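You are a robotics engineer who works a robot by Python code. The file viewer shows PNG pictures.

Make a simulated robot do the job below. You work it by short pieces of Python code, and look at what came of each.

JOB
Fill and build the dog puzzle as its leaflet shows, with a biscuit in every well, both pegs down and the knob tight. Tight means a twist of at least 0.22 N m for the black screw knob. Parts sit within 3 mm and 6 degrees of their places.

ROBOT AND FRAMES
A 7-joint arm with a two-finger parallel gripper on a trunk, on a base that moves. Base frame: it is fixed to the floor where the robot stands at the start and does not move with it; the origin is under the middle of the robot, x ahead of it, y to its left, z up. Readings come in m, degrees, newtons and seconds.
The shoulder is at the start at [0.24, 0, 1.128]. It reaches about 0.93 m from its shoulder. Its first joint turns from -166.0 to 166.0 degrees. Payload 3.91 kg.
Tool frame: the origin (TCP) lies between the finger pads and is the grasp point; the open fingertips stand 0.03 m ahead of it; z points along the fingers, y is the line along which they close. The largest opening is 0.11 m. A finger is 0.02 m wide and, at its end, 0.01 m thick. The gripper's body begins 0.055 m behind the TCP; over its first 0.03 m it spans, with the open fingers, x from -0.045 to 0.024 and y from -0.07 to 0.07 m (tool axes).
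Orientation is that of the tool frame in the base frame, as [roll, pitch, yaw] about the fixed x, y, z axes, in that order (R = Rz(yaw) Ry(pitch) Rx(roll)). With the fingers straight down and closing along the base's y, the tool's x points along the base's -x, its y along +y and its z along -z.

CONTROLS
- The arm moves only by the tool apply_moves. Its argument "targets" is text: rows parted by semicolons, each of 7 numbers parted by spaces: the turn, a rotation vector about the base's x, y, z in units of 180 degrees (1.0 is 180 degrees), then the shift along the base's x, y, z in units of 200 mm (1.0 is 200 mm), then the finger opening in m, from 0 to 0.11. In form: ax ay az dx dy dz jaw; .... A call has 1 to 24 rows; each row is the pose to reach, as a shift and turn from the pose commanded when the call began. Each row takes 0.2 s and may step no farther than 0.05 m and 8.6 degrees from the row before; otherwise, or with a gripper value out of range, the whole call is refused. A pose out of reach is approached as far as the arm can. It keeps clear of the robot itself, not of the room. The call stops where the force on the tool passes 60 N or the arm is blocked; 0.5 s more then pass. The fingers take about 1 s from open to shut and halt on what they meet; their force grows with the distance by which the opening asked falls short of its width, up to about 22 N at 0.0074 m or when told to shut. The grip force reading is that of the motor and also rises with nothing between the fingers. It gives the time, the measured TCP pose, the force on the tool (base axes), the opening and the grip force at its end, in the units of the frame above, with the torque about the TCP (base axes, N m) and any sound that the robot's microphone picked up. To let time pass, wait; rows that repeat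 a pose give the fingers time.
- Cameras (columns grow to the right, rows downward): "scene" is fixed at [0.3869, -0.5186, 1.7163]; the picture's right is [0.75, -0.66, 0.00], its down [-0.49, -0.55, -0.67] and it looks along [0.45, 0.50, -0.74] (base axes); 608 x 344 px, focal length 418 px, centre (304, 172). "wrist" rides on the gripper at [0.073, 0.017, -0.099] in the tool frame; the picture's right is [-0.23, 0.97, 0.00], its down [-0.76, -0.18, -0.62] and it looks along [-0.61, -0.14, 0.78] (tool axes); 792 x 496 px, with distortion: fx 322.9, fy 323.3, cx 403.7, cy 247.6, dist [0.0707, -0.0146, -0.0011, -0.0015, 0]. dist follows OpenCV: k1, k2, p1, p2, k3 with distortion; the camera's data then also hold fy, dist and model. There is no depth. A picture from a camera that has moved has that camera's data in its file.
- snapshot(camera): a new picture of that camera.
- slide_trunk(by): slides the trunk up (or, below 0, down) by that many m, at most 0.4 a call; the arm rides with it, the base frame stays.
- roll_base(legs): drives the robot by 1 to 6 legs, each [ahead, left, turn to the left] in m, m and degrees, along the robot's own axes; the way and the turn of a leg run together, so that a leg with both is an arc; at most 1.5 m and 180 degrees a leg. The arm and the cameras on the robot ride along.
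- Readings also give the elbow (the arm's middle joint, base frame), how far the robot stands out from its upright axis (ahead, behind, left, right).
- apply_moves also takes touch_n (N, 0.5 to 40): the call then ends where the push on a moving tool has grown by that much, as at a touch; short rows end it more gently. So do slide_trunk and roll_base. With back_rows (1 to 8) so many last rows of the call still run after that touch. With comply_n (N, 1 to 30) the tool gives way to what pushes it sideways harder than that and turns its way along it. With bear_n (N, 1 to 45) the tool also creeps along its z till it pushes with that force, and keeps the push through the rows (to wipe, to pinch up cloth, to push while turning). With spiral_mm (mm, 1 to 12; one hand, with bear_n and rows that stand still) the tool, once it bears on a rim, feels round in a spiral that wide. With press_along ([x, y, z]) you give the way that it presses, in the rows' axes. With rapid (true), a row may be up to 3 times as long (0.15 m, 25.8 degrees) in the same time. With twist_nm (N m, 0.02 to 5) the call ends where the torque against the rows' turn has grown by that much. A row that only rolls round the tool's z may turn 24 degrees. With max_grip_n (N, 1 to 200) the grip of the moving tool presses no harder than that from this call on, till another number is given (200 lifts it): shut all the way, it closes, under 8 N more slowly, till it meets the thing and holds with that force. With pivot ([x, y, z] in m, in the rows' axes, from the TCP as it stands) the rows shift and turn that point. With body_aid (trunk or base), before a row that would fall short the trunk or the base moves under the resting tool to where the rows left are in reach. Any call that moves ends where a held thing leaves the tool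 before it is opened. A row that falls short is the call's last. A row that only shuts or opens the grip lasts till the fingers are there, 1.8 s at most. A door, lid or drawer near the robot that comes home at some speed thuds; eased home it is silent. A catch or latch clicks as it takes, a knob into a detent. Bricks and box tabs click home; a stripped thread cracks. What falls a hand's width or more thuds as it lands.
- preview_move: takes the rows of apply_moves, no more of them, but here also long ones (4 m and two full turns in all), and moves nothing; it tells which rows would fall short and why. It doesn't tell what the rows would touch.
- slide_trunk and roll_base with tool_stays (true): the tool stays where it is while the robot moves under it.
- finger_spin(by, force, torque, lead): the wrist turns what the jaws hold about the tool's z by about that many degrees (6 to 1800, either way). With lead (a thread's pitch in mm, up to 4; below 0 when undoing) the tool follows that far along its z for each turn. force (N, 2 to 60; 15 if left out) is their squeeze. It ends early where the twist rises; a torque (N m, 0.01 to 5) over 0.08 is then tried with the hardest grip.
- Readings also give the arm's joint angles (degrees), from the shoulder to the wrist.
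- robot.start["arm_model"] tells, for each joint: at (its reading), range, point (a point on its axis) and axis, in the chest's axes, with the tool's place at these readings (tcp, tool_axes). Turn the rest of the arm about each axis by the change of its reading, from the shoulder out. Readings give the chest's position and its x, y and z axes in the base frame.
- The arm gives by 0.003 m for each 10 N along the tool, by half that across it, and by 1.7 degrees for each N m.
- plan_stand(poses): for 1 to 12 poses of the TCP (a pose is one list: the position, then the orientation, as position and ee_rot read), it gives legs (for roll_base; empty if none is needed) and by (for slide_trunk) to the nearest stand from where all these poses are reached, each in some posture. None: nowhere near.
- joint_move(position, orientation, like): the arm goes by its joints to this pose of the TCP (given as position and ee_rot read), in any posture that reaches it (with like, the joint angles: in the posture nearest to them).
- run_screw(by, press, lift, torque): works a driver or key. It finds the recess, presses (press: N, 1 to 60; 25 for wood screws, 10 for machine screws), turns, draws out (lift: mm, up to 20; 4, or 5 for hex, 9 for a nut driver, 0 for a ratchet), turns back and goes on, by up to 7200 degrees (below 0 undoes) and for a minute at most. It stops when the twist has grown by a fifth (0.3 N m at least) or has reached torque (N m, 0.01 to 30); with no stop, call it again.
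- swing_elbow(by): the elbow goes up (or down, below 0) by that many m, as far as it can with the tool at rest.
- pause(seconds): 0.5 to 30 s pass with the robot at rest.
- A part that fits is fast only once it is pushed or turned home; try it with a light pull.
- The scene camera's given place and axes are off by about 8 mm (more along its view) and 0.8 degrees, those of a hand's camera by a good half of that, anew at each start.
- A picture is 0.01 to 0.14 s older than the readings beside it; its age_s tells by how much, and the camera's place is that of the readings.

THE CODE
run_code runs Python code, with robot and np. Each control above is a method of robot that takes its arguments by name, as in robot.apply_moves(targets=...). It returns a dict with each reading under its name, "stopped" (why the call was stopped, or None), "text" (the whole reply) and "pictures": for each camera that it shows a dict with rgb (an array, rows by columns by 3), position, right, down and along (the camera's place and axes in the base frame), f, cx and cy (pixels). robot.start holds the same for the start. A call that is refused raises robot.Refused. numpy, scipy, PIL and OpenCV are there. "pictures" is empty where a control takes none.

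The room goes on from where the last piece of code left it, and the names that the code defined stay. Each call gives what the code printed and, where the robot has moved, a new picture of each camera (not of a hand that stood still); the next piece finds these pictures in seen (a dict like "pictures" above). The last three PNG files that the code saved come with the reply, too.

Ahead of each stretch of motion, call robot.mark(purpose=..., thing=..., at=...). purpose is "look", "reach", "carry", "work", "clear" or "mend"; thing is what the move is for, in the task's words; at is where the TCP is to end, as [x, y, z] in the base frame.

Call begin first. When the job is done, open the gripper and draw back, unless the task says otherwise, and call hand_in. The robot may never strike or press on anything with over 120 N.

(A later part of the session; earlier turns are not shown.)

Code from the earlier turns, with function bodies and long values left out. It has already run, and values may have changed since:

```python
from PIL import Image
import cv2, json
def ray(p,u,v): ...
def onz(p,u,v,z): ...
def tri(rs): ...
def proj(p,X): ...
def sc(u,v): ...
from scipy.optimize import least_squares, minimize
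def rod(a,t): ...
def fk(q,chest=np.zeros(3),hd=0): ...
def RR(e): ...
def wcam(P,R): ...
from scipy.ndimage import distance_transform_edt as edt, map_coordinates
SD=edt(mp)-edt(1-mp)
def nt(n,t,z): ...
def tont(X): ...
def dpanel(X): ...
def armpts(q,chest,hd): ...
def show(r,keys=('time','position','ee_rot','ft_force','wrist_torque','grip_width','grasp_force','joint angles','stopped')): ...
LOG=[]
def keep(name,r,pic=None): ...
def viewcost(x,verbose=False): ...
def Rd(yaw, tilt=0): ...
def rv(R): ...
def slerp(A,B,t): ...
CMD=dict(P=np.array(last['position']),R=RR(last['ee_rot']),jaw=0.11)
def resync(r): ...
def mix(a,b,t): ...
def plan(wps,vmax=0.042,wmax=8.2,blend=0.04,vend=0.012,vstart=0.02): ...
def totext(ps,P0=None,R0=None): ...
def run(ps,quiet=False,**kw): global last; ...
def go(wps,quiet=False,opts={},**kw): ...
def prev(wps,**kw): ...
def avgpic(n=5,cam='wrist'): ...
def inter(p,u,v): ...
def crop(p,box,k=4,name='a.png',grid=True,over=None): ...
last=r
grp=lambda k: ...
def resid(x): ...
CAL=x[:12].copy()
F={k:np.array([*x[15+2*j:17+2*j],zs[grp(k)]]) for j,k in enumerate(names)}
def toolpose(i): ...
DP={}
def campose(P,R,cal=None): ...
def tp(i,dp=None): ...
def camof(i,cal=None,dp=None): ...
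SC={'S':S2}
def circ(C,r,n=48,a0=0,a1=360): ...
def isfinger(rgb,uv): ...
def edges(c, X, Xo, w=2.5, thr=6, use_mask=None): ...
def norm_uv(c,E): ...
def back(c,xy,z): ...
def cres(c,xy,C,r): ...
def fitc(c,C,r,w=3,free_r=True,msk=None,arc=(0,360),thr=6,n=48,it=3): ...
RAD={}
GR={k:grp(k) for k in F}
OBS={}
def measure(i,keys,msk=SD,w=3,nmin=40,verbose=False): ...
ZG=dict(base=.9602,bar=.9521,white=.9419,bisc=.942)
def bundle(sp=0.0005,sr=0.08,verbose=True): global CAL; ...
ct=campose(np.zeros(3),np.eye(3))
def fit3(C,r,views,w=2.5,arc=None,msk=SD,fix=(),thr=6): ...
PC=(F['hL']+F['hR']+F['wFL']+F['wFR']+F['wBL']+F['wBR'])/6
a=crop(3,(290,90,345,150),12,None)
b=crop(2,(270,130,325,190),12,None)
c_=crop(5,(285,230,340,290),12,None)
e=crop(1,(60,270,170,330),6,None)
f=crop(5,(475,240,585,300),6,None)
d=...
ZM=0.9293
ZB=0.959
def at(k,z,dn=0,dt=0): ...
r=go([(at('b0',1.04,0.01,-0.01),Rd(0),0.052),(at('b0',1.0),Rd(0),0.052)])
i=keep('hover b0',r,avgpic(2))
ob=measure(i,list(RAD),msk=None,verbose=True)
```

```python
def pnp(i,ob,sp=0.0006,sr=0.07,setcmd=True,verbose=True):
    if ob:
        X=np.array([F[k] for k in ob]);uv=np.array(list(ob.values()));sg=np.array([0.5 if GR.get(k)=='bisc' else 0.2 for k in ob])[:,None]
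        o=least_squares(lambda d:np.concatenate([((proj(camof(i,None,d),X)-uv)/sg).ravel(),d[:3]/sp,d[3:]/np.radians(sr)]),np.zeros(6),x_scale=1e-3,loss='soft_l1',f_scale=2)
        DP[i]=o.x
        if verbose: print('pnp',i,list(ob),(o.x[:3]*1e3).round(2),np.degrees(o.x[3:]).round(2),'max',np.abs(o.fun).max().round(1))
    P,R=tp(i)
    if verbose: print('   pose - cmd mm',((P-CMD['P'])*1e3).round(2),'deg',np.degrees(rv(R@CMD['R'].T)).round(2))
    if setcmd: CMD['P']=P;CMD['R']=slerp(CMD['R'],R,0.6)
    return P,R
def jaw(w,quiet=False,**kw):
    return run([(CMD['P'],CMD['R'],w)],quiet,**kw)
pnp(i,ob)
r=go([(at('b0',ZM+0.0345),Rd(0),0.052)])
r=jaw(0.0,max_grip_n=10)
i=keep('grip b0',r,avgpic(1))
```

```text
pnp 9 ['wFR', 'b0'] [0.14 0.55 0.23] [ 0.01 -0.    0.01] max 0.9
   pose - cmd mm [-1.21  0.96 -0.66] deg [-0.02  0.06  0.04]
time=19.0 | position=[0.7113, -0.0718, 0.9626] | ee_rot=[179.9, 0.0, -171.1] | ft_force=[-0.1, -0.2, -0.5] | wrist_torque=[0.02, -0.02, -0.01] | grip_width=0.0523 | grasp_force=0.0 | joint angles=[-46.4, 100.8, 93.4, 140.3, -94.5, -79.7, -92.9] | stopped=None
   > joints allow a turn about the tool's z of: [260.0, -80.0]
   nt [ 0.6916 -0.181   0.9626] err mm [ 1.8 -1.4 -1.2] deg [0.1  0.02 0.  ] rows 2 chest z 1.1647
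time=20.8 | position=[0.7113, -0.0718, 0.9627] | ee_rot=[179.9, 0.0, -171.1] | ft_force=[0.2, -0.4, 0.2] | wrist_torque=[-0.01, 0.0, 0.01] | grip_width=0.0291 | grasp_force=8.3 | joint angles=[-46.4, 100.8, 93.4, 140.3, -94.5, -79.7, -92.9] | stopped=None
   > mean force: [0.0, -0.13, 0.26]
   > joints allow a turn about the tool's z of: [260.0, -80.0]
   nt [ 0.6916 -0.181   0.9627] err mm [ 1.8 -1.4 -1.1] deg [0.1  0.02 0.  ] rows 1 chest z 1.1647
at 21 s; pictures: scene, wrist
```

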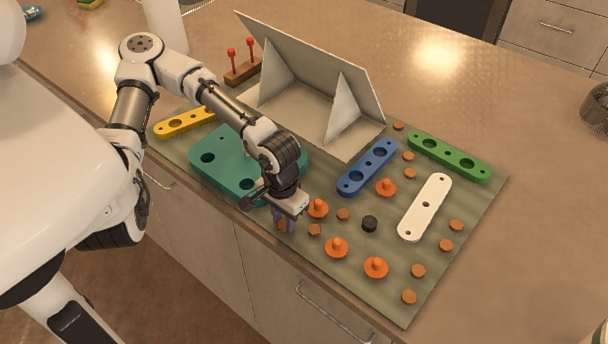

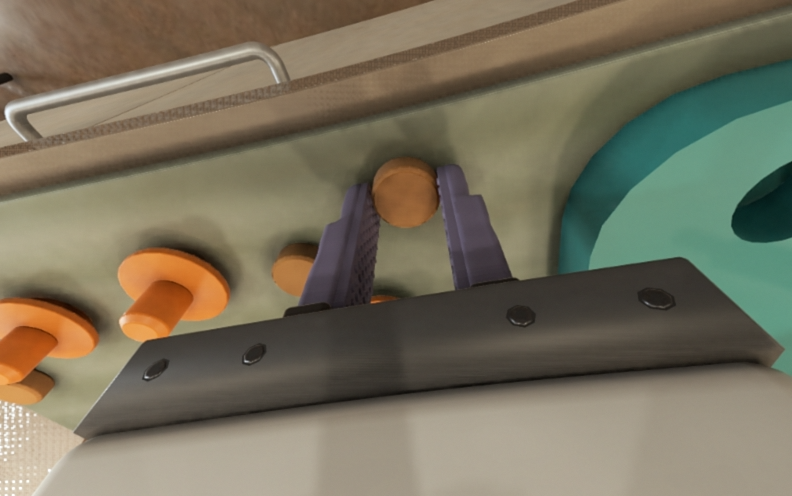

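```python
print(tp(i)[0]-CMD['P'], LOG[i]['P']-CMD['P'])
def heldcirc(i,zt,r,xy=(0,0),w=5,arc=(0,360)):
    # circle fixed in the hand: fit in a frame with the tool at the origin, fingers down, n = -tool x
    c=campose(np.zeros(3),np.diag([-1.,1,-1]));c['rgb']=LOG[i]['pic']['rgb']
    f=fitc(c,[xy[0],xy[1],-zt],r,w,arc=arc,it=4)
    return f,c
f,c=heldcirc(i,0.0218,0.0145);print(f['C'],f['r'],f['n'],f['rms'])
CMD['P']=(CMD['P']+tp(i)[0])/2
robot.mark(purpose='carry',thing='biscuit',at=at('wBL',ZB+0.031).tolist())
r=go([(at('b0',1.03),None,None),(nt(0.85,-0.04,1.04),None,None),(at('wBL',1.035,0.003,-0.008),None,None),(at('wBL',1.003),Rd(0),None)],blend=0.05)
i=keep('hover wBL',r,avgpic(1))
f,c=heldcirc(i,0.0218,0.0145);print(f['C'],f['r'],f['n'],f['rms'])
ob=measure(i,['wFL','wFR','wBL','wBR','hL','hR','yel','yel2','yelw2'],msk=None,verbose=True)
```

```text
[ 0.0019 -0.0009 -0.0011] [ 0.0018 -0.0014 -0.0011]
[-0.0015  0.0003 -0.0218] 0.013973969897965502 34 0.32222579262565426
time=23.7 | position=[0.8312, 0.2257, 1.004] | ee_rot=[179.9, 0.0, -171.1] | ft_force=[-0.6, 0.1, 0.2] | wrist_torque=[-0.02, 0.01, 0.0] | grip_width=0.0291 | grasp_force=8.8 | joint angles=[-73.1, 96.6, 88.4, 108.7, -96.8, -89.5, -35.3] | stopped=None
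   > joints allow a turn about the tool's z of: [200.0, -140.0]
   nt [0.8561 0.0944 1.004 ] err mm [ 0.4 -0.3  1. ] deg [0.1  0.02 0.  ] rows 12 chest z 1.1649
[-0.0014  0.0002 -0.0218] 0.013893659970955452 36 0.32096259250417813
11 wBR [ 0.2 -0.1] 18.71 48 0.1
11 yel2 [-0.  -0.7] 6.15 48 0.08
at 24 s; pictures: scene, wrist
```

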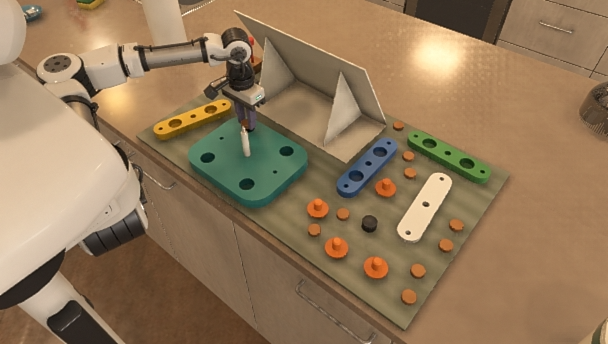

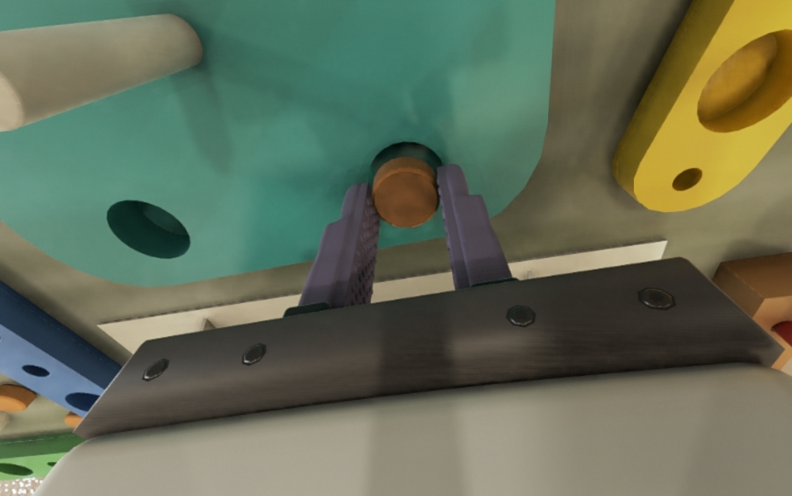

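```python
pnp(i,ob)
r=go([(at('wBL',ZB+0.0308,0.0012),Rd(0),None)],opts=dict(touch_n=3))
robot.mark(purpose='clear',thing='biscuit',at=at('wBL',1.03).tolist())
r=jaw(0.048)
i=keep('rel wBL',r,avgpic(1));crop(i,(300,100,520,280),4,'a.png')
robot.mark(purpose='reach',thing='biscuit',at=at('b2',ZM+0.0345).tolist())
r=go([(at('wBL',1.04),None,0.05),(nt(0.85,-0.08,1.04),None,None),(at('b2',1.03,0,0.01),None,None),(at('b2',ZM+0.035),Rd(0),None)],blend=0.04)
i=keep('pre b2',r,avgpic(1));print(tp(i)[0]-CMD['P'])
```

```text
pnp 11 ['wBR', 'yel2'] [-0.25  0.34  0.31] [ 0.03  0.   -0.02] max 0.6
   pose - cmd mm [ 0.14 -0.16  0.34] deg [ 0.08  0.04 -0.03]
time=24.7 | position=[0.8332, 0.2263, 0.9909] | ee_rot=[179.9, 0.0, -171.1] | ft_force=[0.3, 0.0, 0.6] | wrist_torque=[-0.02, 0.01, 0.01] | grip_width=0.0291 | grasp_force=9.0 | joint angles=[-72.8, 95.6, 89.6, 108.6, -95.4, -88.8, -35.5] | stopped=None
   > joints allow a turn about the tool's z of: [200.0, -140.0]
   nt [0.8582 0.0947 0.9909] err mm [1.2 0.1 1.1] deg [0.1  0.02 0.  ] rows 1 chest z 1.1649
time=25.4 | position=[0.8329, 0.2263, 0.9907] | ee_rot=[-179.9, 0.1, -171.1] | ft_force=[-0.3, 0.5, 0.1] | wrist_torque=[0.0, 0.03, -0.03] | grip_width=0.048 | grasp_force=0.2 | joint angles=[-73.0, 95.4, 89.5, 108.7, -95.3, -88.7, -35.4] | stopped=None
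   > mean force: [-0.01, 0.08, -0.2]
   > joints allow a turn about the tool's z of: [200.0, -140.0]
   nt [0.8579 0.0947 0.9907] err mm [0.9 0.1 0.9] deg [-0.08 -0.11 -0.  ] rows 1 chest z 1.1649
time=28.6 | position=[0.8313, -0.1397, 0.9663] | ee_rot=[180.0, 0.2, -171.0] | ft_force=[0.4, -0.4, -1.1] | wrist_torque=[0.04, 0.02, -0.01] | grip_width=0.0499 | grasp_force=0.0 | joint angles=[-29.2, 99.2, 95.0, 115.5, -96.1, -81.6, -85.2] | stopped=None
   > joints allow a turn about the tool's z of: [250.0, -90.0]
   nt [ 0.7997 -0.2666  0.9663] err mm [0.6 0.4 2. ] deg [ 0.03 -0.2   0.1 ] rows 13 chest z 1.1646
[0.0008 0.0009 0.0014]
at 29 s; pictures: scene, wrist, a.png
```

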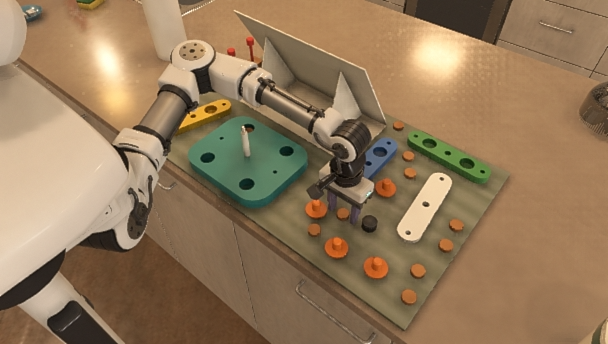

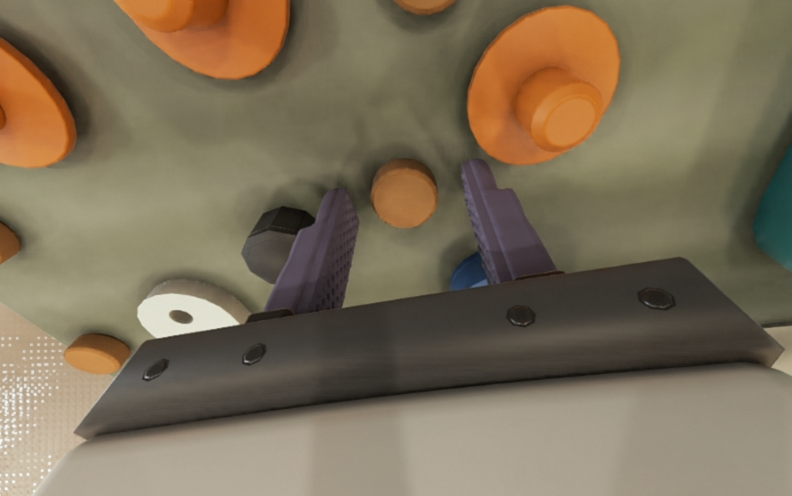

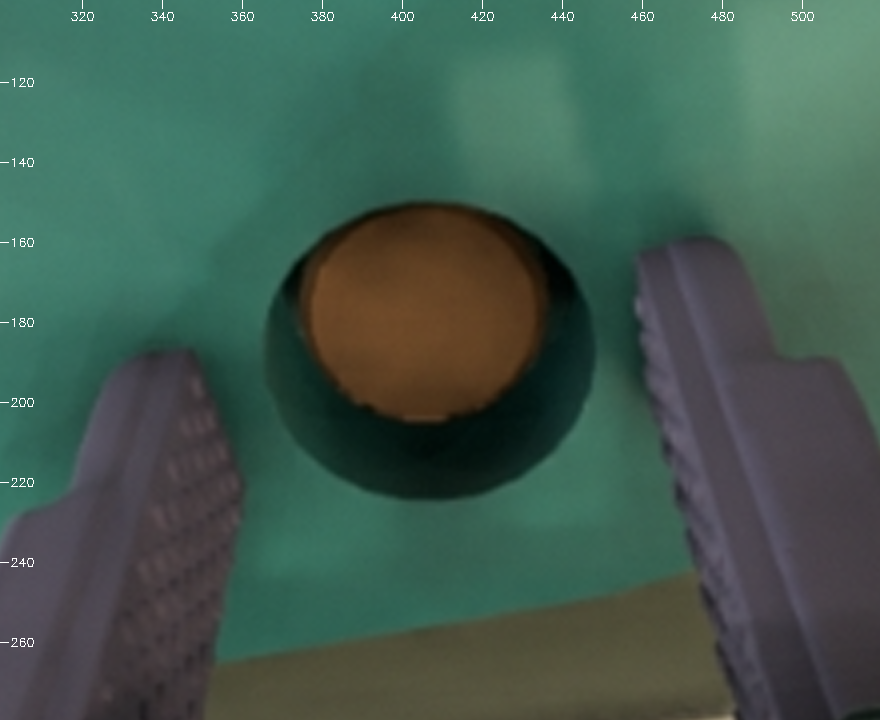

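```python
def look(name,w=0.5,n=1):
    i=keep(name,last,avgpic(n));P,R=tp(i)
    e=P-CMD['P'];print('  ',name,i,'fused - cmd mm',(e*1e3).round(1))
    CMD['P']=CMD['P']+w*e;CMD['R']=slerp(CMD['R'],R,w*0.6);return i
def chk(r):
    if r['stopped']: show(r);raise RuntimeError('stopped: '+str(r['stopped']))
    return r
def put_biscuit(well,zrim,via,yaw=0,name='a.png',open_to=0.048):
    r=jaw(0.0,True,max_grip_n=10);print('grip',r['grip_width'],r['grasp_force'])
    assert 0.026<r['grip_width']<0.032
    i=look('grip',0.3);zt=tp(i)[0][2]-0.9412
    f,c=heldcirc(i,zt,0.0142);off=f['C'][:2] if f and f['n']>20 else np.zeros(2);print('held',(off*1e3).round(1),round(zt,4))
    R=Rd(yaw);offw=R@np.array([-off[0],off[1]*0,0])
    tgt=at(well,zrim+0.0315)-offw
    robot.mark(purpose='carry',thing='biscuit',at=tgt.tolist())
    r=chk(go(via+[(tgt+[0,0,0.04],R,None),(tgt,R,None)],True))
    i=look('at well',0.3);print('force',r['ft_force'],'width',r['grip_width'])
    e=tp(i)[0]-tgt
    assert np.linalg.norm(e[:2])<0.0032 and r['grip_width']>0.026,e
    robot.mark(purpose='clear',thing='biscuit',at=(tgt+[0,0,0.04]).tolist())
    r=jaw(open_to,True);i=look('released',0.2);return crop(i,(300,100,520,280),3,name)
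def to_biscuit(k,via,yaw=0,w=0.05):
    tgt=at(k,ZM+0.0345);robot.mark(purpose='reach',thing='biscuit',at=tgt.tolist())
    r=chk(go(via+[(tgt+[0,0,0.055],Rd(yaw),w),(tgt,Rd(yaw),w)],True));print('at',k,r['ft_force'],r['joint angles'])
    return look('pre '+k,0.5)
def up(h,j=None): return (CMD['P']+[0,0,h],None,j)
CMD['P']=CMD['P']+0.5*(tp(i)[0]-CMD['P'])
put_biscuit('wBR',ZB,[up(0.065)])
to_biscuit('b1',[up(0.05,0.05),(nt(0.80,-0.2,1.045),None,None)])
```

```text
grip 0.0288 10.3
   grip 14 fused - cmd mm [0.3 0.4 0.8]
held [-0.7  0. ] 0.0246
   at well 15 fused - cmd mm [-0.7 -0.9 -0.6]
force [1.1, 0.4, -0.5] width 0.0288
   released 16 fused - cmd mm [-0.5 -0.6 -0.4]
at b1 [0.2, 1.6, -0.1] [-34.1, 101.0, 94.8, 130.7, -95.5, -79.1, -95.5]
   pre b1 17 fused - cmd mm [-3.4 -0.9 -0.3]
at 36 s; pictures: scene, wrist, a.png
```

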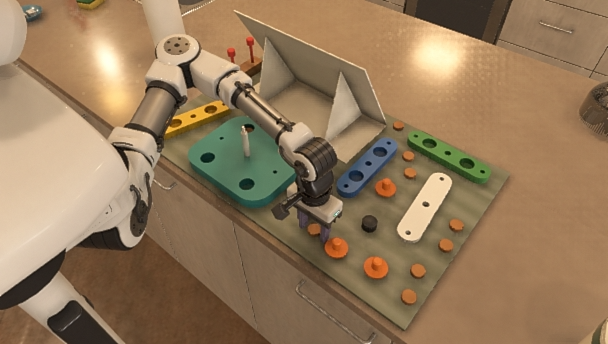

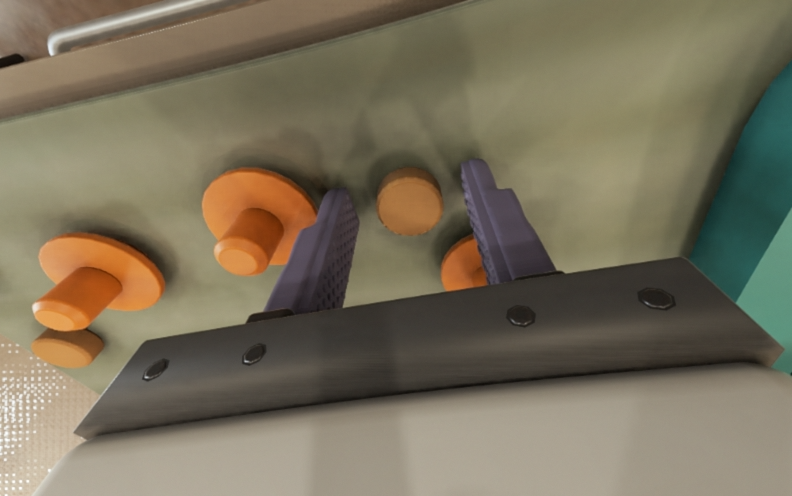

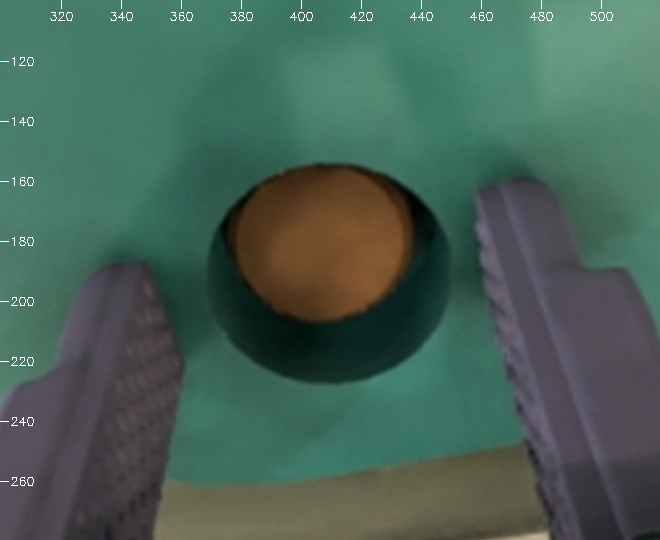

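```python
put_biscuit('wFL',ZB,[up(0.07),(nt(0.712,-0.05,1.04),None,None)])
to_biscuit('b9',[up(0.055,0.05),(nt(0.712,-0.2,1.05),None,None)])
```

```text
grip 0.0292 8.2
   grip 18 fused - cmd mm [-1.5 -1.  -0.7]
held [1.9 0. ] 0.0217
   at well 19 fused - cmd mm [ 1.  -0.3  0.2]
force [0.5, -0.3, -0.5] width 0.0291
   released 20 fused - cmd mm [ 0.7 -0.2  0.1]
at b9 [-0.4, 0.1, -0.7] [6.7, 100.9, 99.5, 96.8, -99.9, -79.7, -101.2]
   pre b9 21 fused - cmd mm [ 2.5  0.8 -0.8]
at 45 s; pictures: scene, wrist, a.png
```

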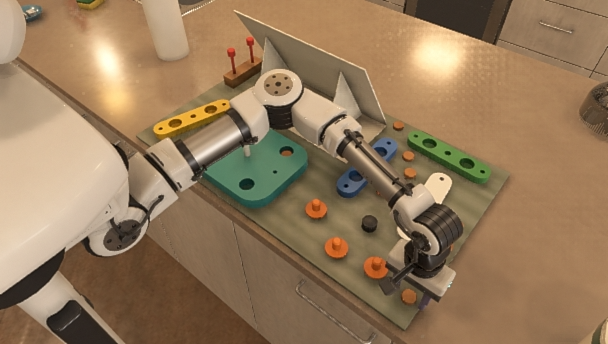

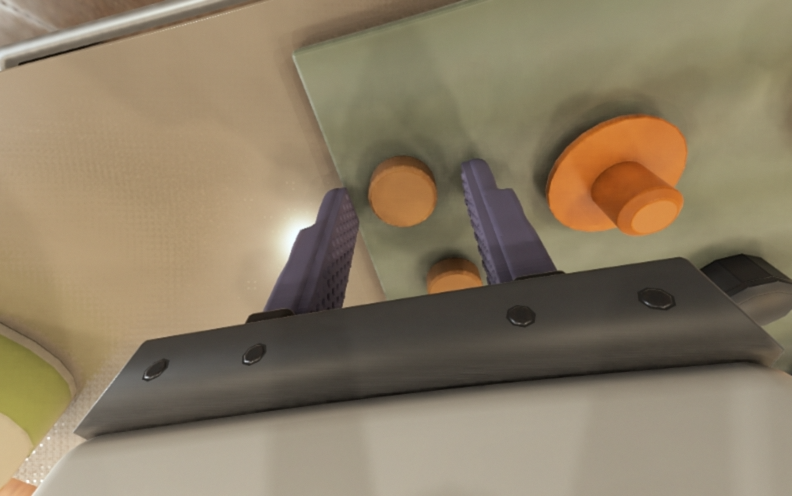

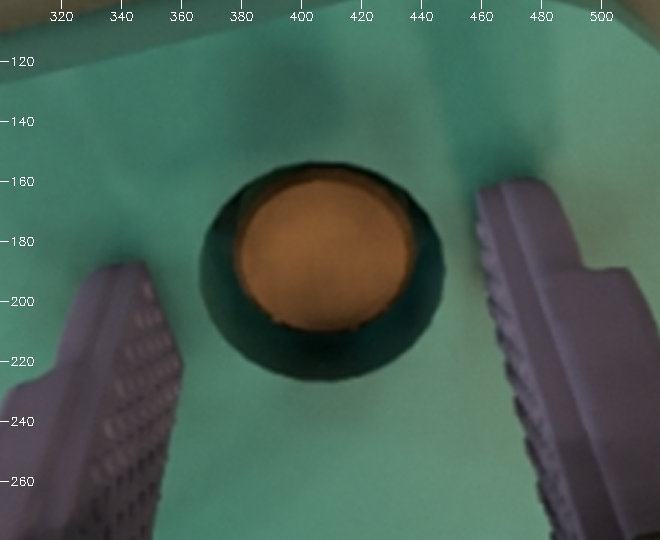

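```python
put_biscuit('wFR',ZB,[up(0.08),(nt(0.712,-0.2,1.048),None,None)])
for k,vs in (('cap1',(13,1,6)),('cap2',(9,17,10)),('cap3',(21,17,9,8))):
    print(k,'rim',fit3(F[k],0.025,vs,arc=(60,300),msk=None),'top',fit3(at(k,0.969),0.0075,vs,4,msk=None))
ims=[]
for i,k in ((21,'cap3'),(17,'cap3'),(13,'cap1')):
    c=camof(i);u,v=proj(c,at(k,0.95))[0]
    ims.append(crop(c,(int(u)-90,int(v)-90,int(u)+90,int(v)+90),4,None,over=[(proj(c,circ(at(k,z),r_,40)),col) for z,r_,col in((0.941,0.025,(0,0,255)),(0.943,0.01,(0,0,255)),(0.966,0.01,(0,255,0)),(0.929,0.017,(255,255,255)))]))
Image.fromarray(np.hstack(ims)).save('b.png')
```

```text
grip 0.029 7.8
   grip 22 fused - cmd mm [ 1.4  0.3 -0.6]
held [-2.5  0.3] 0.0216
   at well 23 fused - cmd mm [0.1 0.9 0.3]
force [0.4, 0.1, 0.2] width 0.029
   released 24 fused - cmd mm [0.1 0.5 0.4]
cap1 rim (array([ 0.7637, -0.0496,  0.9412,  0.0248]), 0.12, 78) top (array([ 0.7644, -0.0524,  0.9657,  0.007 ]), 0.11, 52)
cap2 rim (array([ 0.756 , -0.1958,  0.9401,  0.025 ]), 0.19, 89) top (array([ 0.7562, -0.1961,  0.9671,  0.0069]), 0.17, 109)
cap3 rim (array([ 0.783 , -0.2837,  0.9409,  0.0248]), 0.2, 124) top (array([ 0.7831, -0.284 ,  0.968 ,  0.0069]), 0.29, 143)
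at 51 s; pictures: scene, wrist, a.png
```

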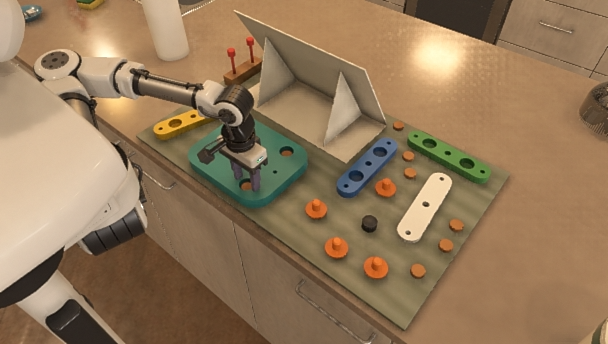

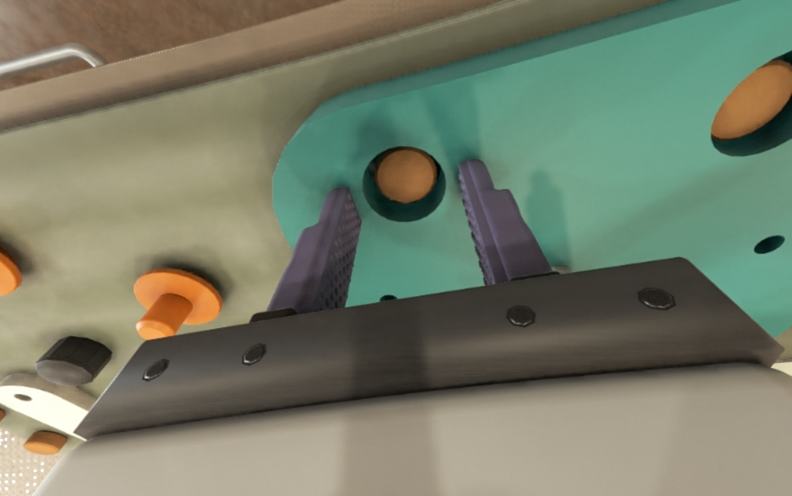

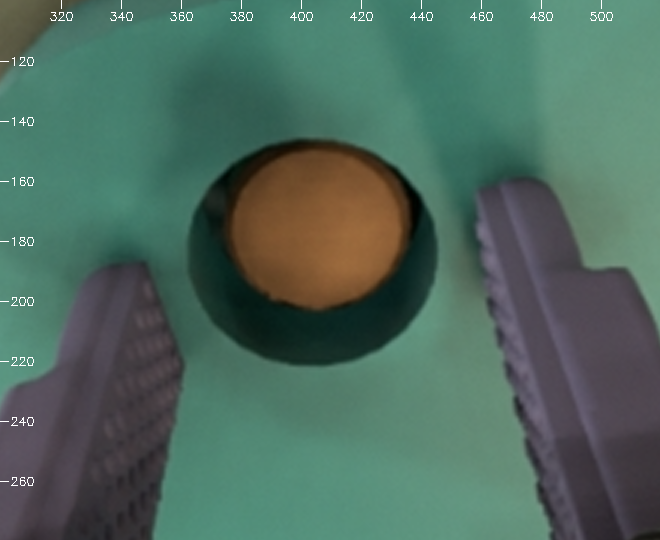

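View /workdir/runs/start0/b.png

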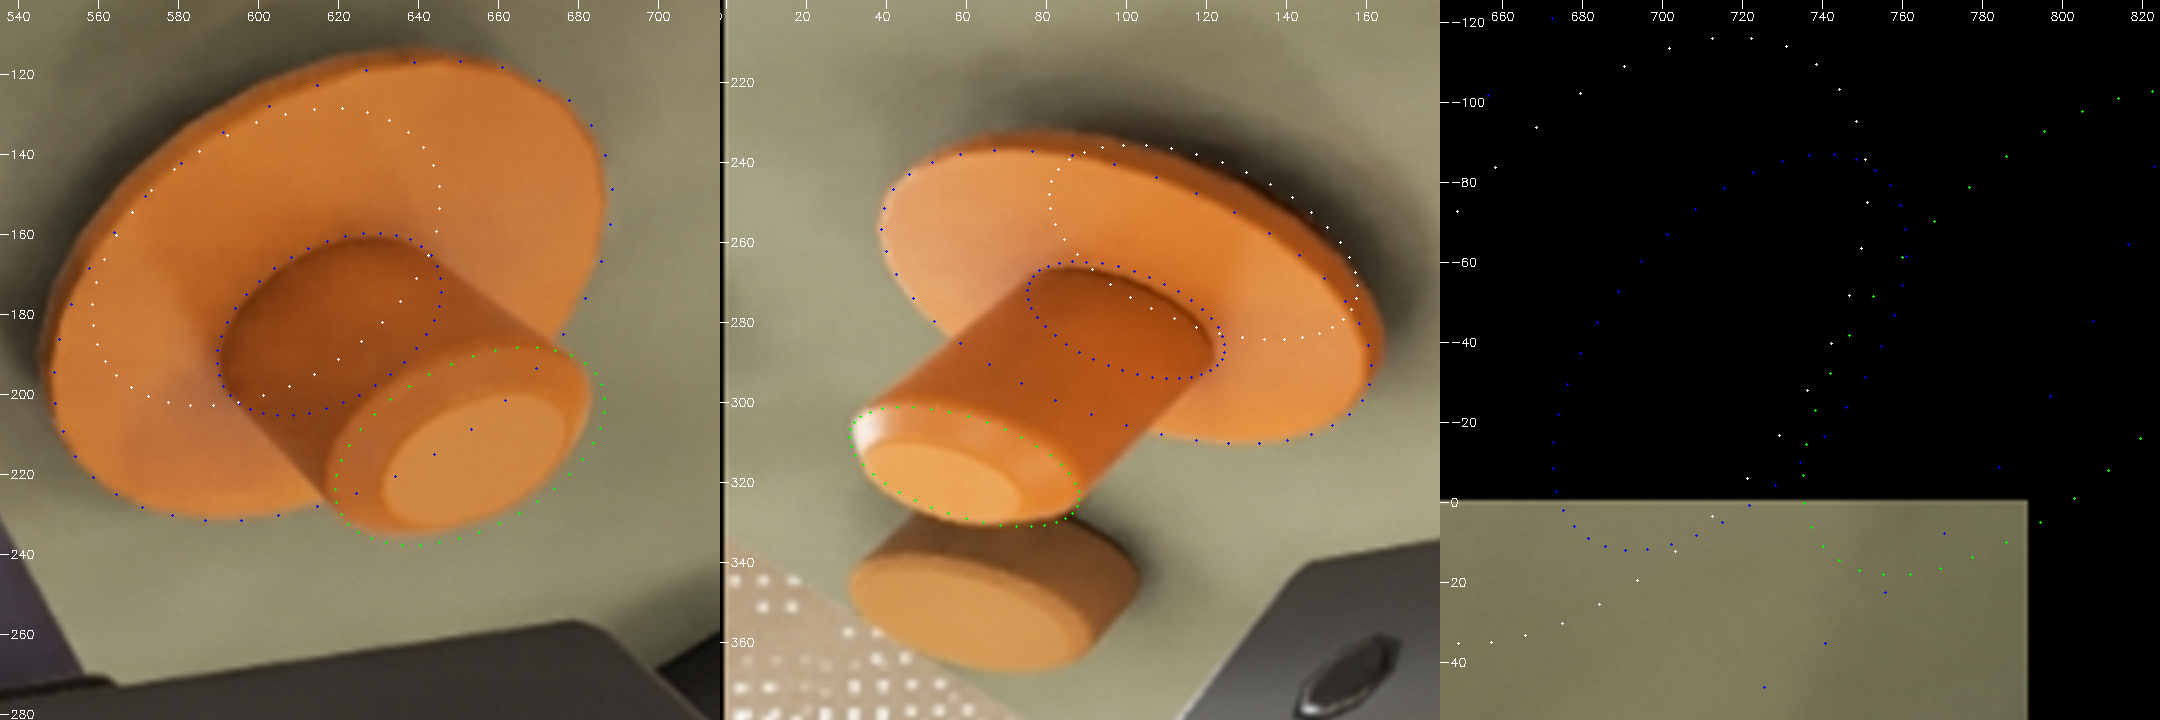

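```python
for i,uv in ((8,(538,5)),(9,(385,290)),(13,(544,85)),(24,(178,296))):
    c=camof(i);X=onz(c,*uv,0.941);f=fitc(c,X,0.0248,6,free_r=False,it=4)
    print(i,LOG[i]['name'],tont(X),None if f is None else (tont(f['C']),f['n'],round(f['rms'],2)))
SC['now']=avgpic(3,'scene')
c=camof('now');crop(c,(140,60,520,330),4,'a.png',over=[(proj(c,circ(F[k],RAD.get(k,0.025),24)),(255,0,255)) for k in F])
a=crop(9,(250,130,520,330),3,None);b=crop(10,(250,130,520,330),3,None)
Image.fromarray(np.hstack([a,b])).save('b.png')
```

```text
8 way4 [ 0.7511 -0.1687  0.941 ] (array([ 0.7468, -0.1673,  0.941 ]), 21, 0.22)
9 hover b0 [ 0.7743 -0.2127  0.941 ] (array([ 0.7732, -0.2133,  0.941 ]), 29, 0.23)
13 pre b2 [ 0.7665 -0.21    0.941 ] (array([ 0.7692, -0.2119,  0.941 ]), 20, 0.34)
24 released [ 0.7664 -0.2089  0.941 ] (array([ 0.7695, -0.2113,  0.941 ]), 41, 0.22)
at 51 s; pictures: a.png, b.png
```

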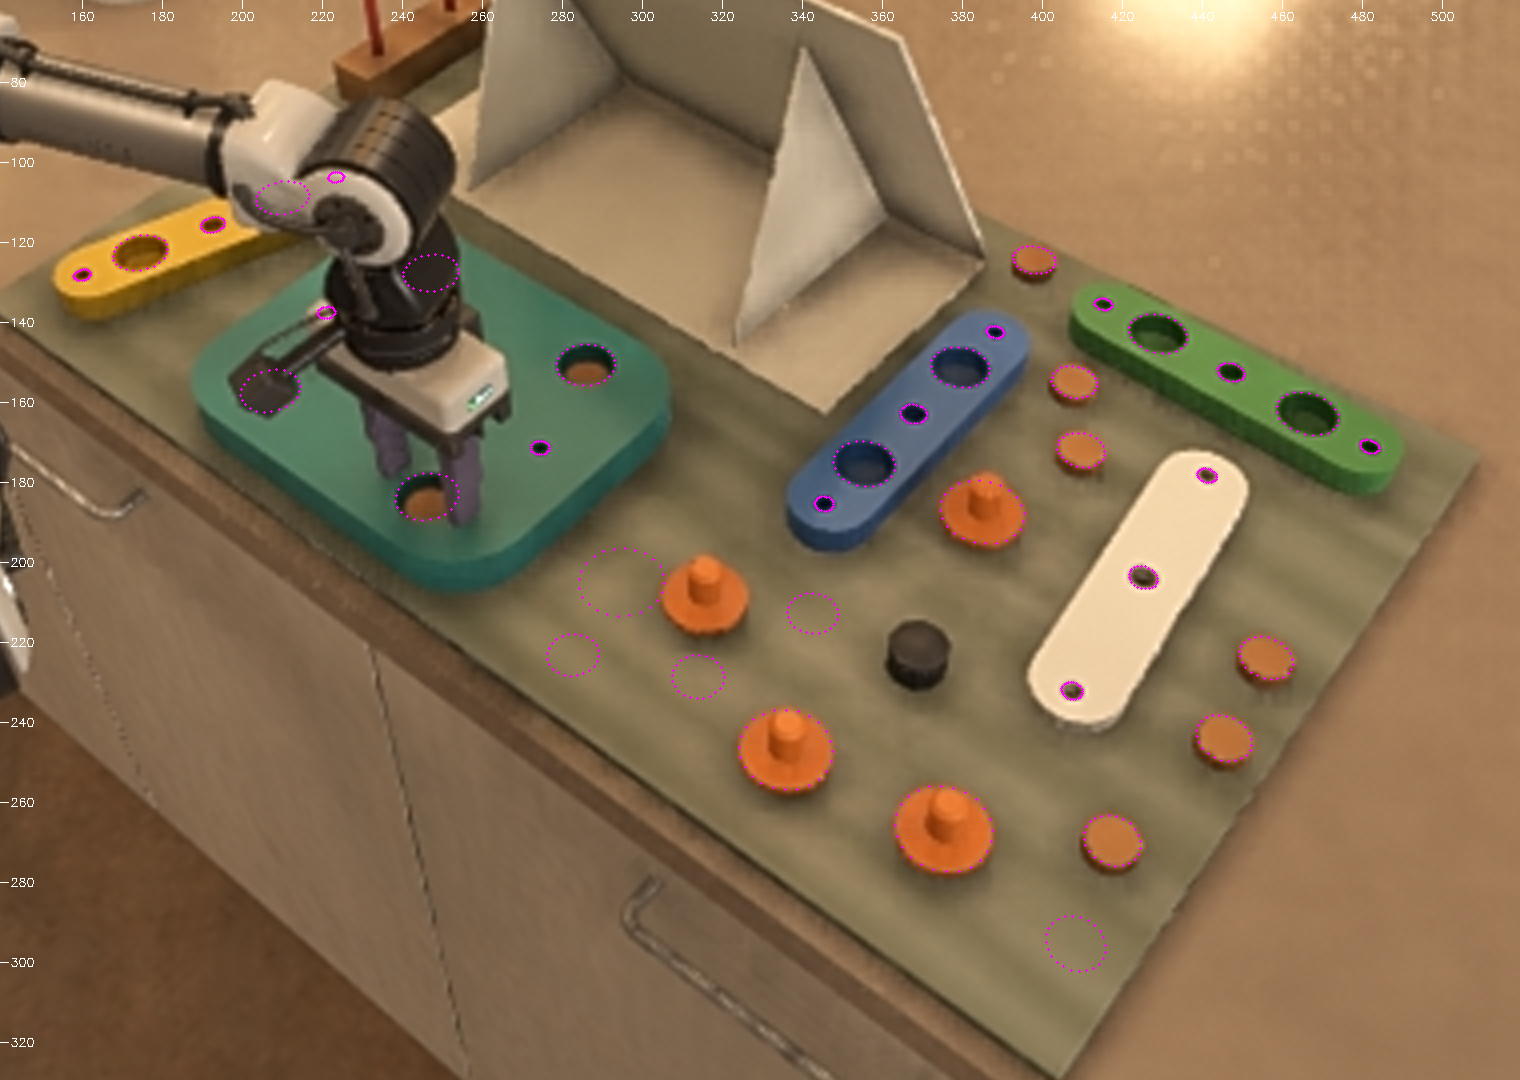

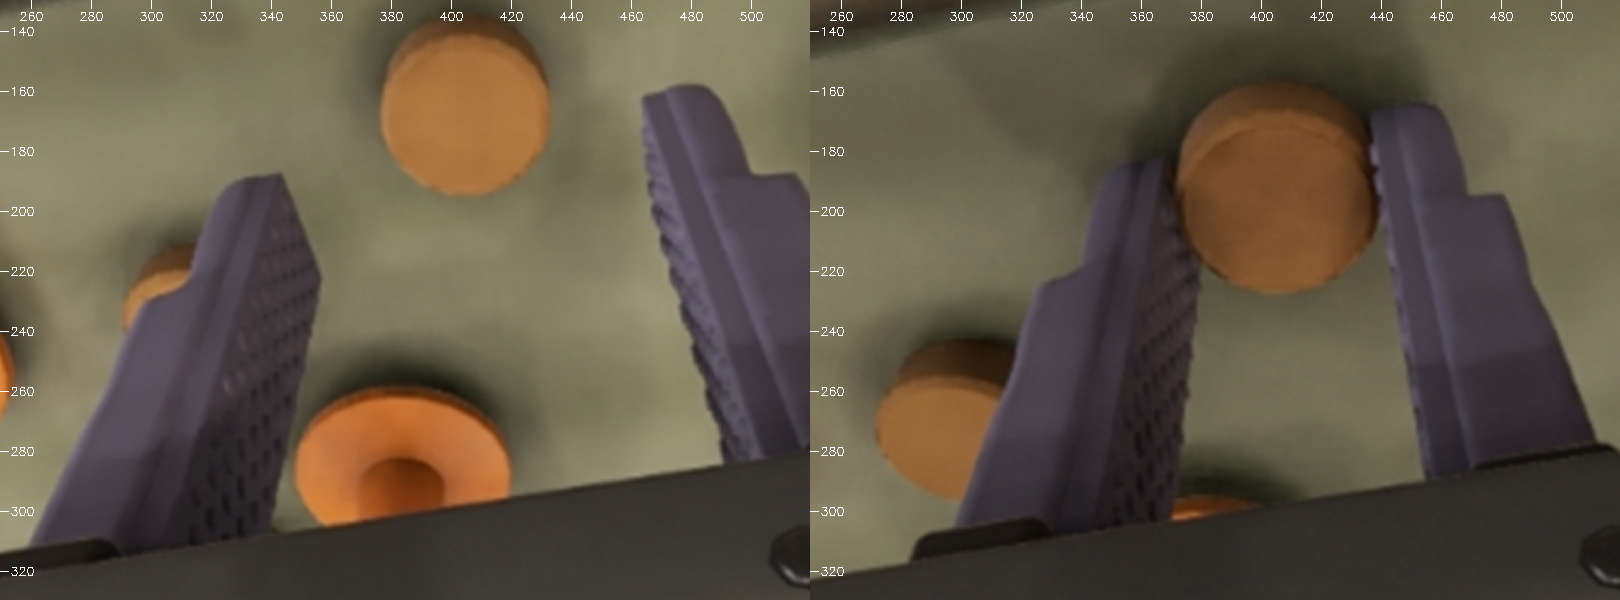

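```python
x,_,_=fit3(nt(0.7695,-0.2113,0.941),0.0248,(24,13,'now'),arc=(60,300),msk=None,fix=(2,3));print(tont(x[:3]));F['cap1']=x[:3]
F['cap2']=np.array([0.7557,-0.1954,0.941])
def to_cap(k,via,yaw=0):
    tgt=at(k,0.977);robot.mark(purpose='reach',thing='orange cap',at=tgt.tolist())
    r=chk(go(via+[(tgt+[0,0,0.05],Rd(yaw),0.048),(tgt,Rd(yaw),0.048)],True));print('at',k,r['ft_force'],r['joint angles'])
    return look('pre '+k,0.5)
i=to_cap('cap1',[up(0.05)])
f,c=heldcirc(i,tp(i)[0][2]-0.941,0.0248,arc=(100,260));print(f['C'],f['r'],f['n'],f['rms'])
f2,c=heldcirc(i,tp(i)[0][2]-0.968,0.007);print(f2['C'],f2['r'],f2['n'],f2['rms'])
crop(c,(300,100,520,300),4,'a.png',over=[(f['E'],(0,0,255)),(f2['E'],(0,255,0))]);
```

```text
[ 0.77   -0.2112  0.941 ]
at cap1 [-0.1, 0.2, -0.6] [-39.3, 100.9, 92.5, 125.2, -97.4, -81.7, -84.7]
   pre cap1 25 fused - cmd mm [-1.4 -1.2  2.7]
[ 0.0008  0.0008 -0.0387] 0.025210422000591457 36 0.2813269983973694
[ 0.0011  0.0007 -0.0117] 0.007101823562430576 31 0.33520204572693335
at 53 s; pictures: scene, wrist, a.png
```

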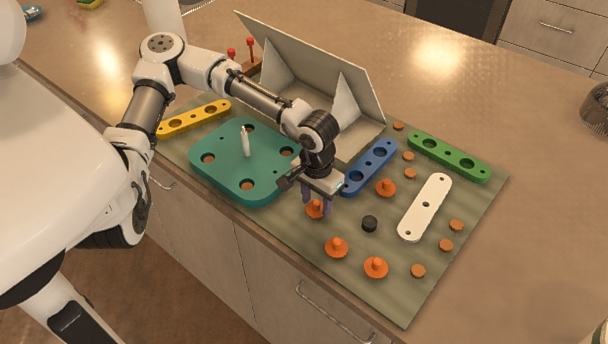

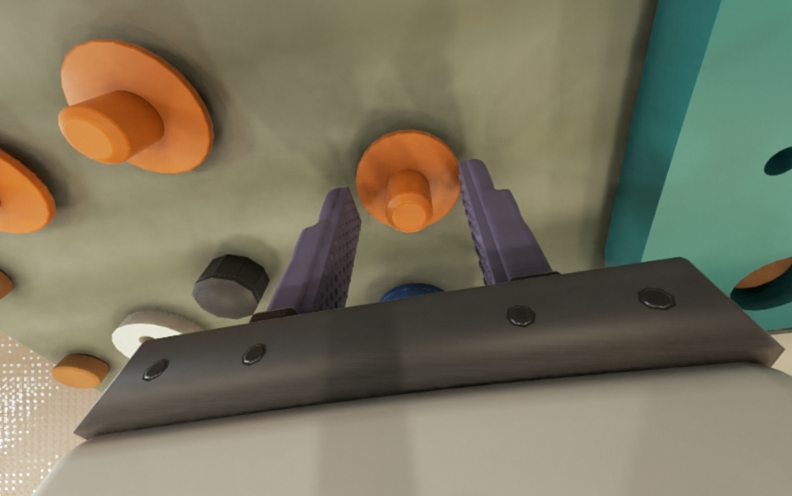

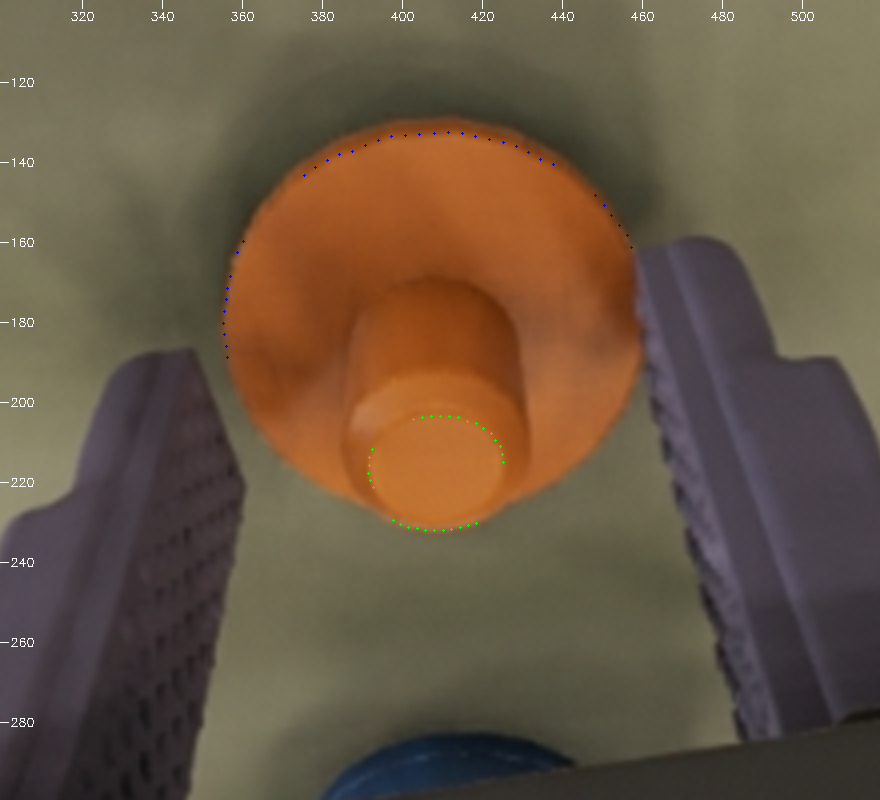

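```python
BASEF=['wFL','wFR','wBL','wBR','hL','hR']
def held_cap(i,zt):
    f,c=heldcirc(i,zt,0.025,arc=(105,255),w=4)
    g=fitc(c,f['C'],0.025,2,free_r=False,arc=(105,255))
    print('held cap',(g['C']*1e3).round(1),g['n'],round(g['rms'],2),'r',round(f['r']*1e3,2));return g['C']
def carry_cap(well,via):
    global ZT,OFF
    r=jaw(0.0,True,max_grip_n=14);print('grip',r['grip_width'],r['grasp_force'])
    assert 0.016<r['grip_width']<0.022
    i=look('grip',0.3);ZT=tp(i)[0][2]-0.941;OFF=held_cap(i,ZT)
    tgt=at(well,0.962+ZT,-OFF[0],-OFF[1]);robot.mark(purpose='carry',thing='orange cap',at=tgt.tolist())
    r=chk(go(via+[(tgt+[0,0,0.045],Rd(0),None),(tgt+[0,0,0.016],Rd(0),None)],True))
    i=keep('hover '+well,r,avgpic(2));OFF=held_cap(i,ZT)
    pnp(i,measure(i,BASEF+['yel','yel2','yelw2','yelw1','blue1','bluew1'],msk=SDC));return i
mask2=np.ones((496,792),np.uint8)
cv2.fillPoly(mask2,[np.array([(0,496),(75,430),(145,333),(280,305),(310,220),(345,125),(470,125),(495,200),(520,275),(683,255),(792,350),(792,496)])],0)
mp=np.pad(mask2,300);SDC=edt(mp)-edt(1-mp)
i=carry_cap('wBL',[up(0.07),(nt(0.85,-0.05,1.055),None,None)])
```

```text
grip 0.019 13.1
   grip 26 fused - cmd mm [-1.2 -0.3  1.4]
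Traceback (most recent call last):
  File "code30", line 19, in <module>
    i=carry_cap('wBL',[up(0.07),(nt(0.85,-0.05,1.055),None,None)])
  File "code30", line 11, in carry_cap
    i=look('grip',0.3);ZT=tp(i)[0][2]-0.941;OFF=held_cap(i,ZT)
                                                ~~~~~~~~^^^^^^
  File "code30", line 6, in held_cap
    print('held cap',(g['C']*1e3).round(1),g['n'],round(g['rms'],2),'r',round(f['r']*1e3,2));return g['C']
                      ~^^^^^
TypeError: 'NoneType' object is not subscriptable
at 55 s; pictures: scene, wrist
```

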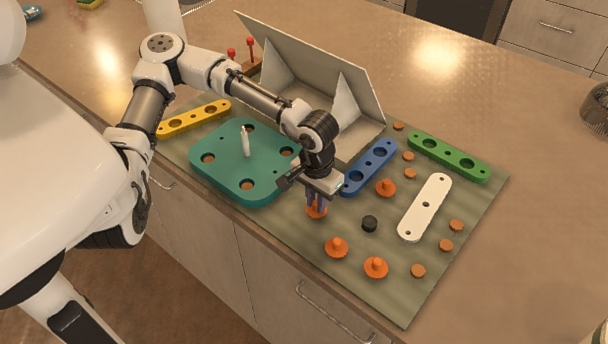

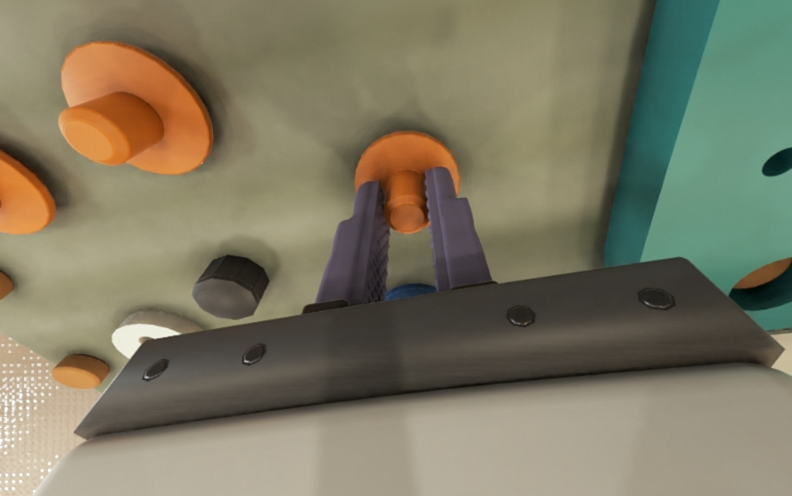

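```python
def handcam(i):
    c=campose(np.zeros(3),np.diag([-1.,1,-1]));c['rgb']=LOG[i]['pic']['rgb'];return c
def held_cap(i,zt):
    c=handcam(i);a=c['rgb'].astype(np.float32);k=255*(a[...,0]-a[...,1])/(a[...,0]+a[...,1]+20);c['rgb']=np.dstack([k,k,k])
    g=fitc(c,[0,0,-zt-0.003],0.025,6,free_r=False,arc=(100,260),it=3)
    print('held cap',(g['C']*1e3).round(1),g['n'],round(g['rms'],2));return g['C']
def carry_cap(well,via,grip=True):
    global ZT,OFF
    if grip:
        r=jaw(0.0,True,max_grip_n=14);print('grip',r['grip_width'],r['grasp_force'])
        assert 0.016<r['grip_width']<0.022
        look('grip',0.3)
    i=len(LOG)-1;ZT=tp(i)[0][2]-0.941;OFF=held_cap(i,ZT)
    tgt=at(well,0.962+ZT,-OFF[0],-OFF[1]);robot.mark(purpose='carry',thing='orange cap',at=tgt.tolist())
    r=chk(go(via+[(tgt+[0,0,0.045],Rd(0),None),(tgt+[0,0,0.016],Rd(0),None)],True))
    i=keep('hover '+well,r,avgpic(2));OFF=held_cap(i,ZT)
    pnp(i,measure(i,BASEF+['yel','yel2','yelw2','yelw1','blue1','bluew1'],msk=SDC));return i
i=carry_cap('wBL',[up(0.07),(nt(0.85,-0.05,1.055),None,None)],grip=False)
```

```text
held cap [  0.3  -0.2 -41.8] 41 0.33
held cap [  0.2  -0.1 -41.8] 44 0.27
pnp 27 ['wBR', 'yel2', 'yelw2'] [-0.   -0.02  0.01] [-0.02  0.02  0.07] max 1.1
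   pose - cmd mm [ 1.13 -0.37 -0.95] deg [ 0.06 -0.08 -0.17]
at 58 s; pictures: scene, wrist
```

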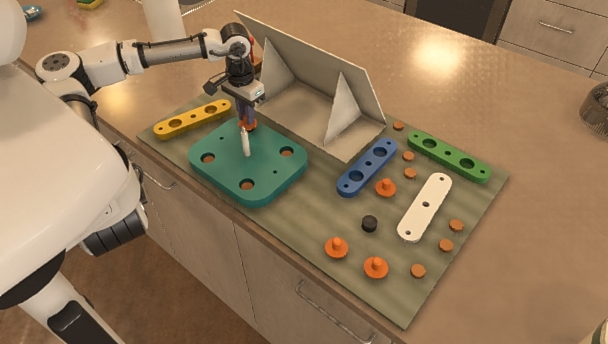

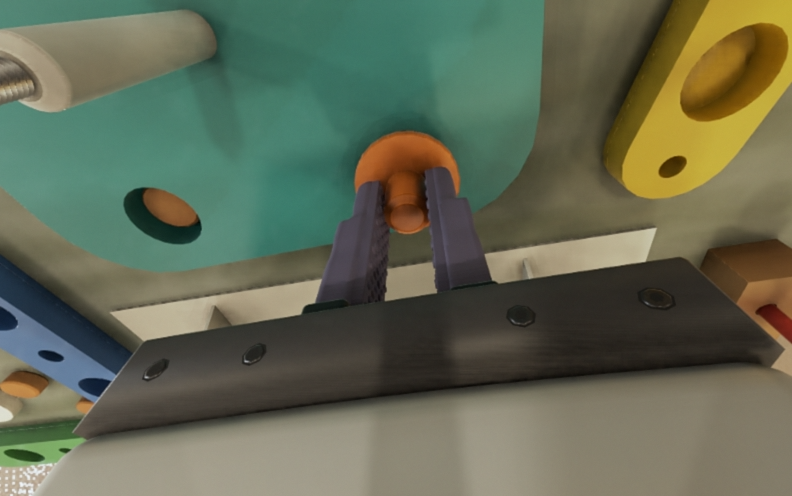

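```python
def line(P,n,R=None,j=None):
    a=(CMD['P'],CMD['R'],CMD['jaw']);b=(np.array(P),CMD['R'] if R is None else R,CMD['jaw'] if j is None else j)
    return [mix(a,b,(k+1)/n) for k in range(n)]
def seat_cap(well):
    tgt=at(well,0.962+ZT,-OFF[0],-OFF[1])
    ps=[(tgt+[0,0,h],Rd(0),0.0) for h in (0.011,0.006,0.002,-0.002)]
    r=run(ps,touch_n=4);i=keep('seat '+well,r,avgpic(1));held_cap(i,ZT)
    P,_=pnp(i,measure(i,BASEF+['yel','yel2','yelw2','yelw1','blue1','bluew1'],msk=SDC));print('rel to seat mm',((P-tgt)*1e3).round(1));return P-tgt
seat_cap('wBL')
```

```text
time=59.4 | position=[0.8298, 0.2247, 1.0018] | ee_rot=[-180.0, 0.2, -171.2] | ft_force=[-0.1, -0.2, 0.7] | wrist_torque=[0.0, 0.02, -0.01] | grip_width=0.019 | grasp_force=12.5 | joint angles=[-73.4, 96.1, 88.2, 109.2, -96.3, -89.6, -35.4] | stopped=stopped in row 4: the force on the tool changed by as much as was asked; the commanded pose now lies on the row's line, as far along as the tool got
   > joints allow a turn about the tool's z of: [200.0, -140.0]
   > stopped in row 4: the force on the tool changed by as much as was asked; the commanded pose now lies on the row's line, as far along as the tool got
   nt [0.8546 0.0936 1.0018] err mm [-0.8 -1.4  3. ] deg [ 0.03 -0.2  -0.1 ] rows 4 chest z 1.1649
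held cap [  0.5  -0.2 -41.8] 44 0.31
pnp 28 ['wBR', 'yel2'] [-0.34  0.45  0.65] [ 0.02  0.   -0.01] max 1.1
   pose - cmd mm [-0.33  0.84 -0.17] deg [-0.02 -0.   -0.03]
rel to seat mm [-1.1 -0.5  0.9]
at 59 s; pictures: scene, wrist
```

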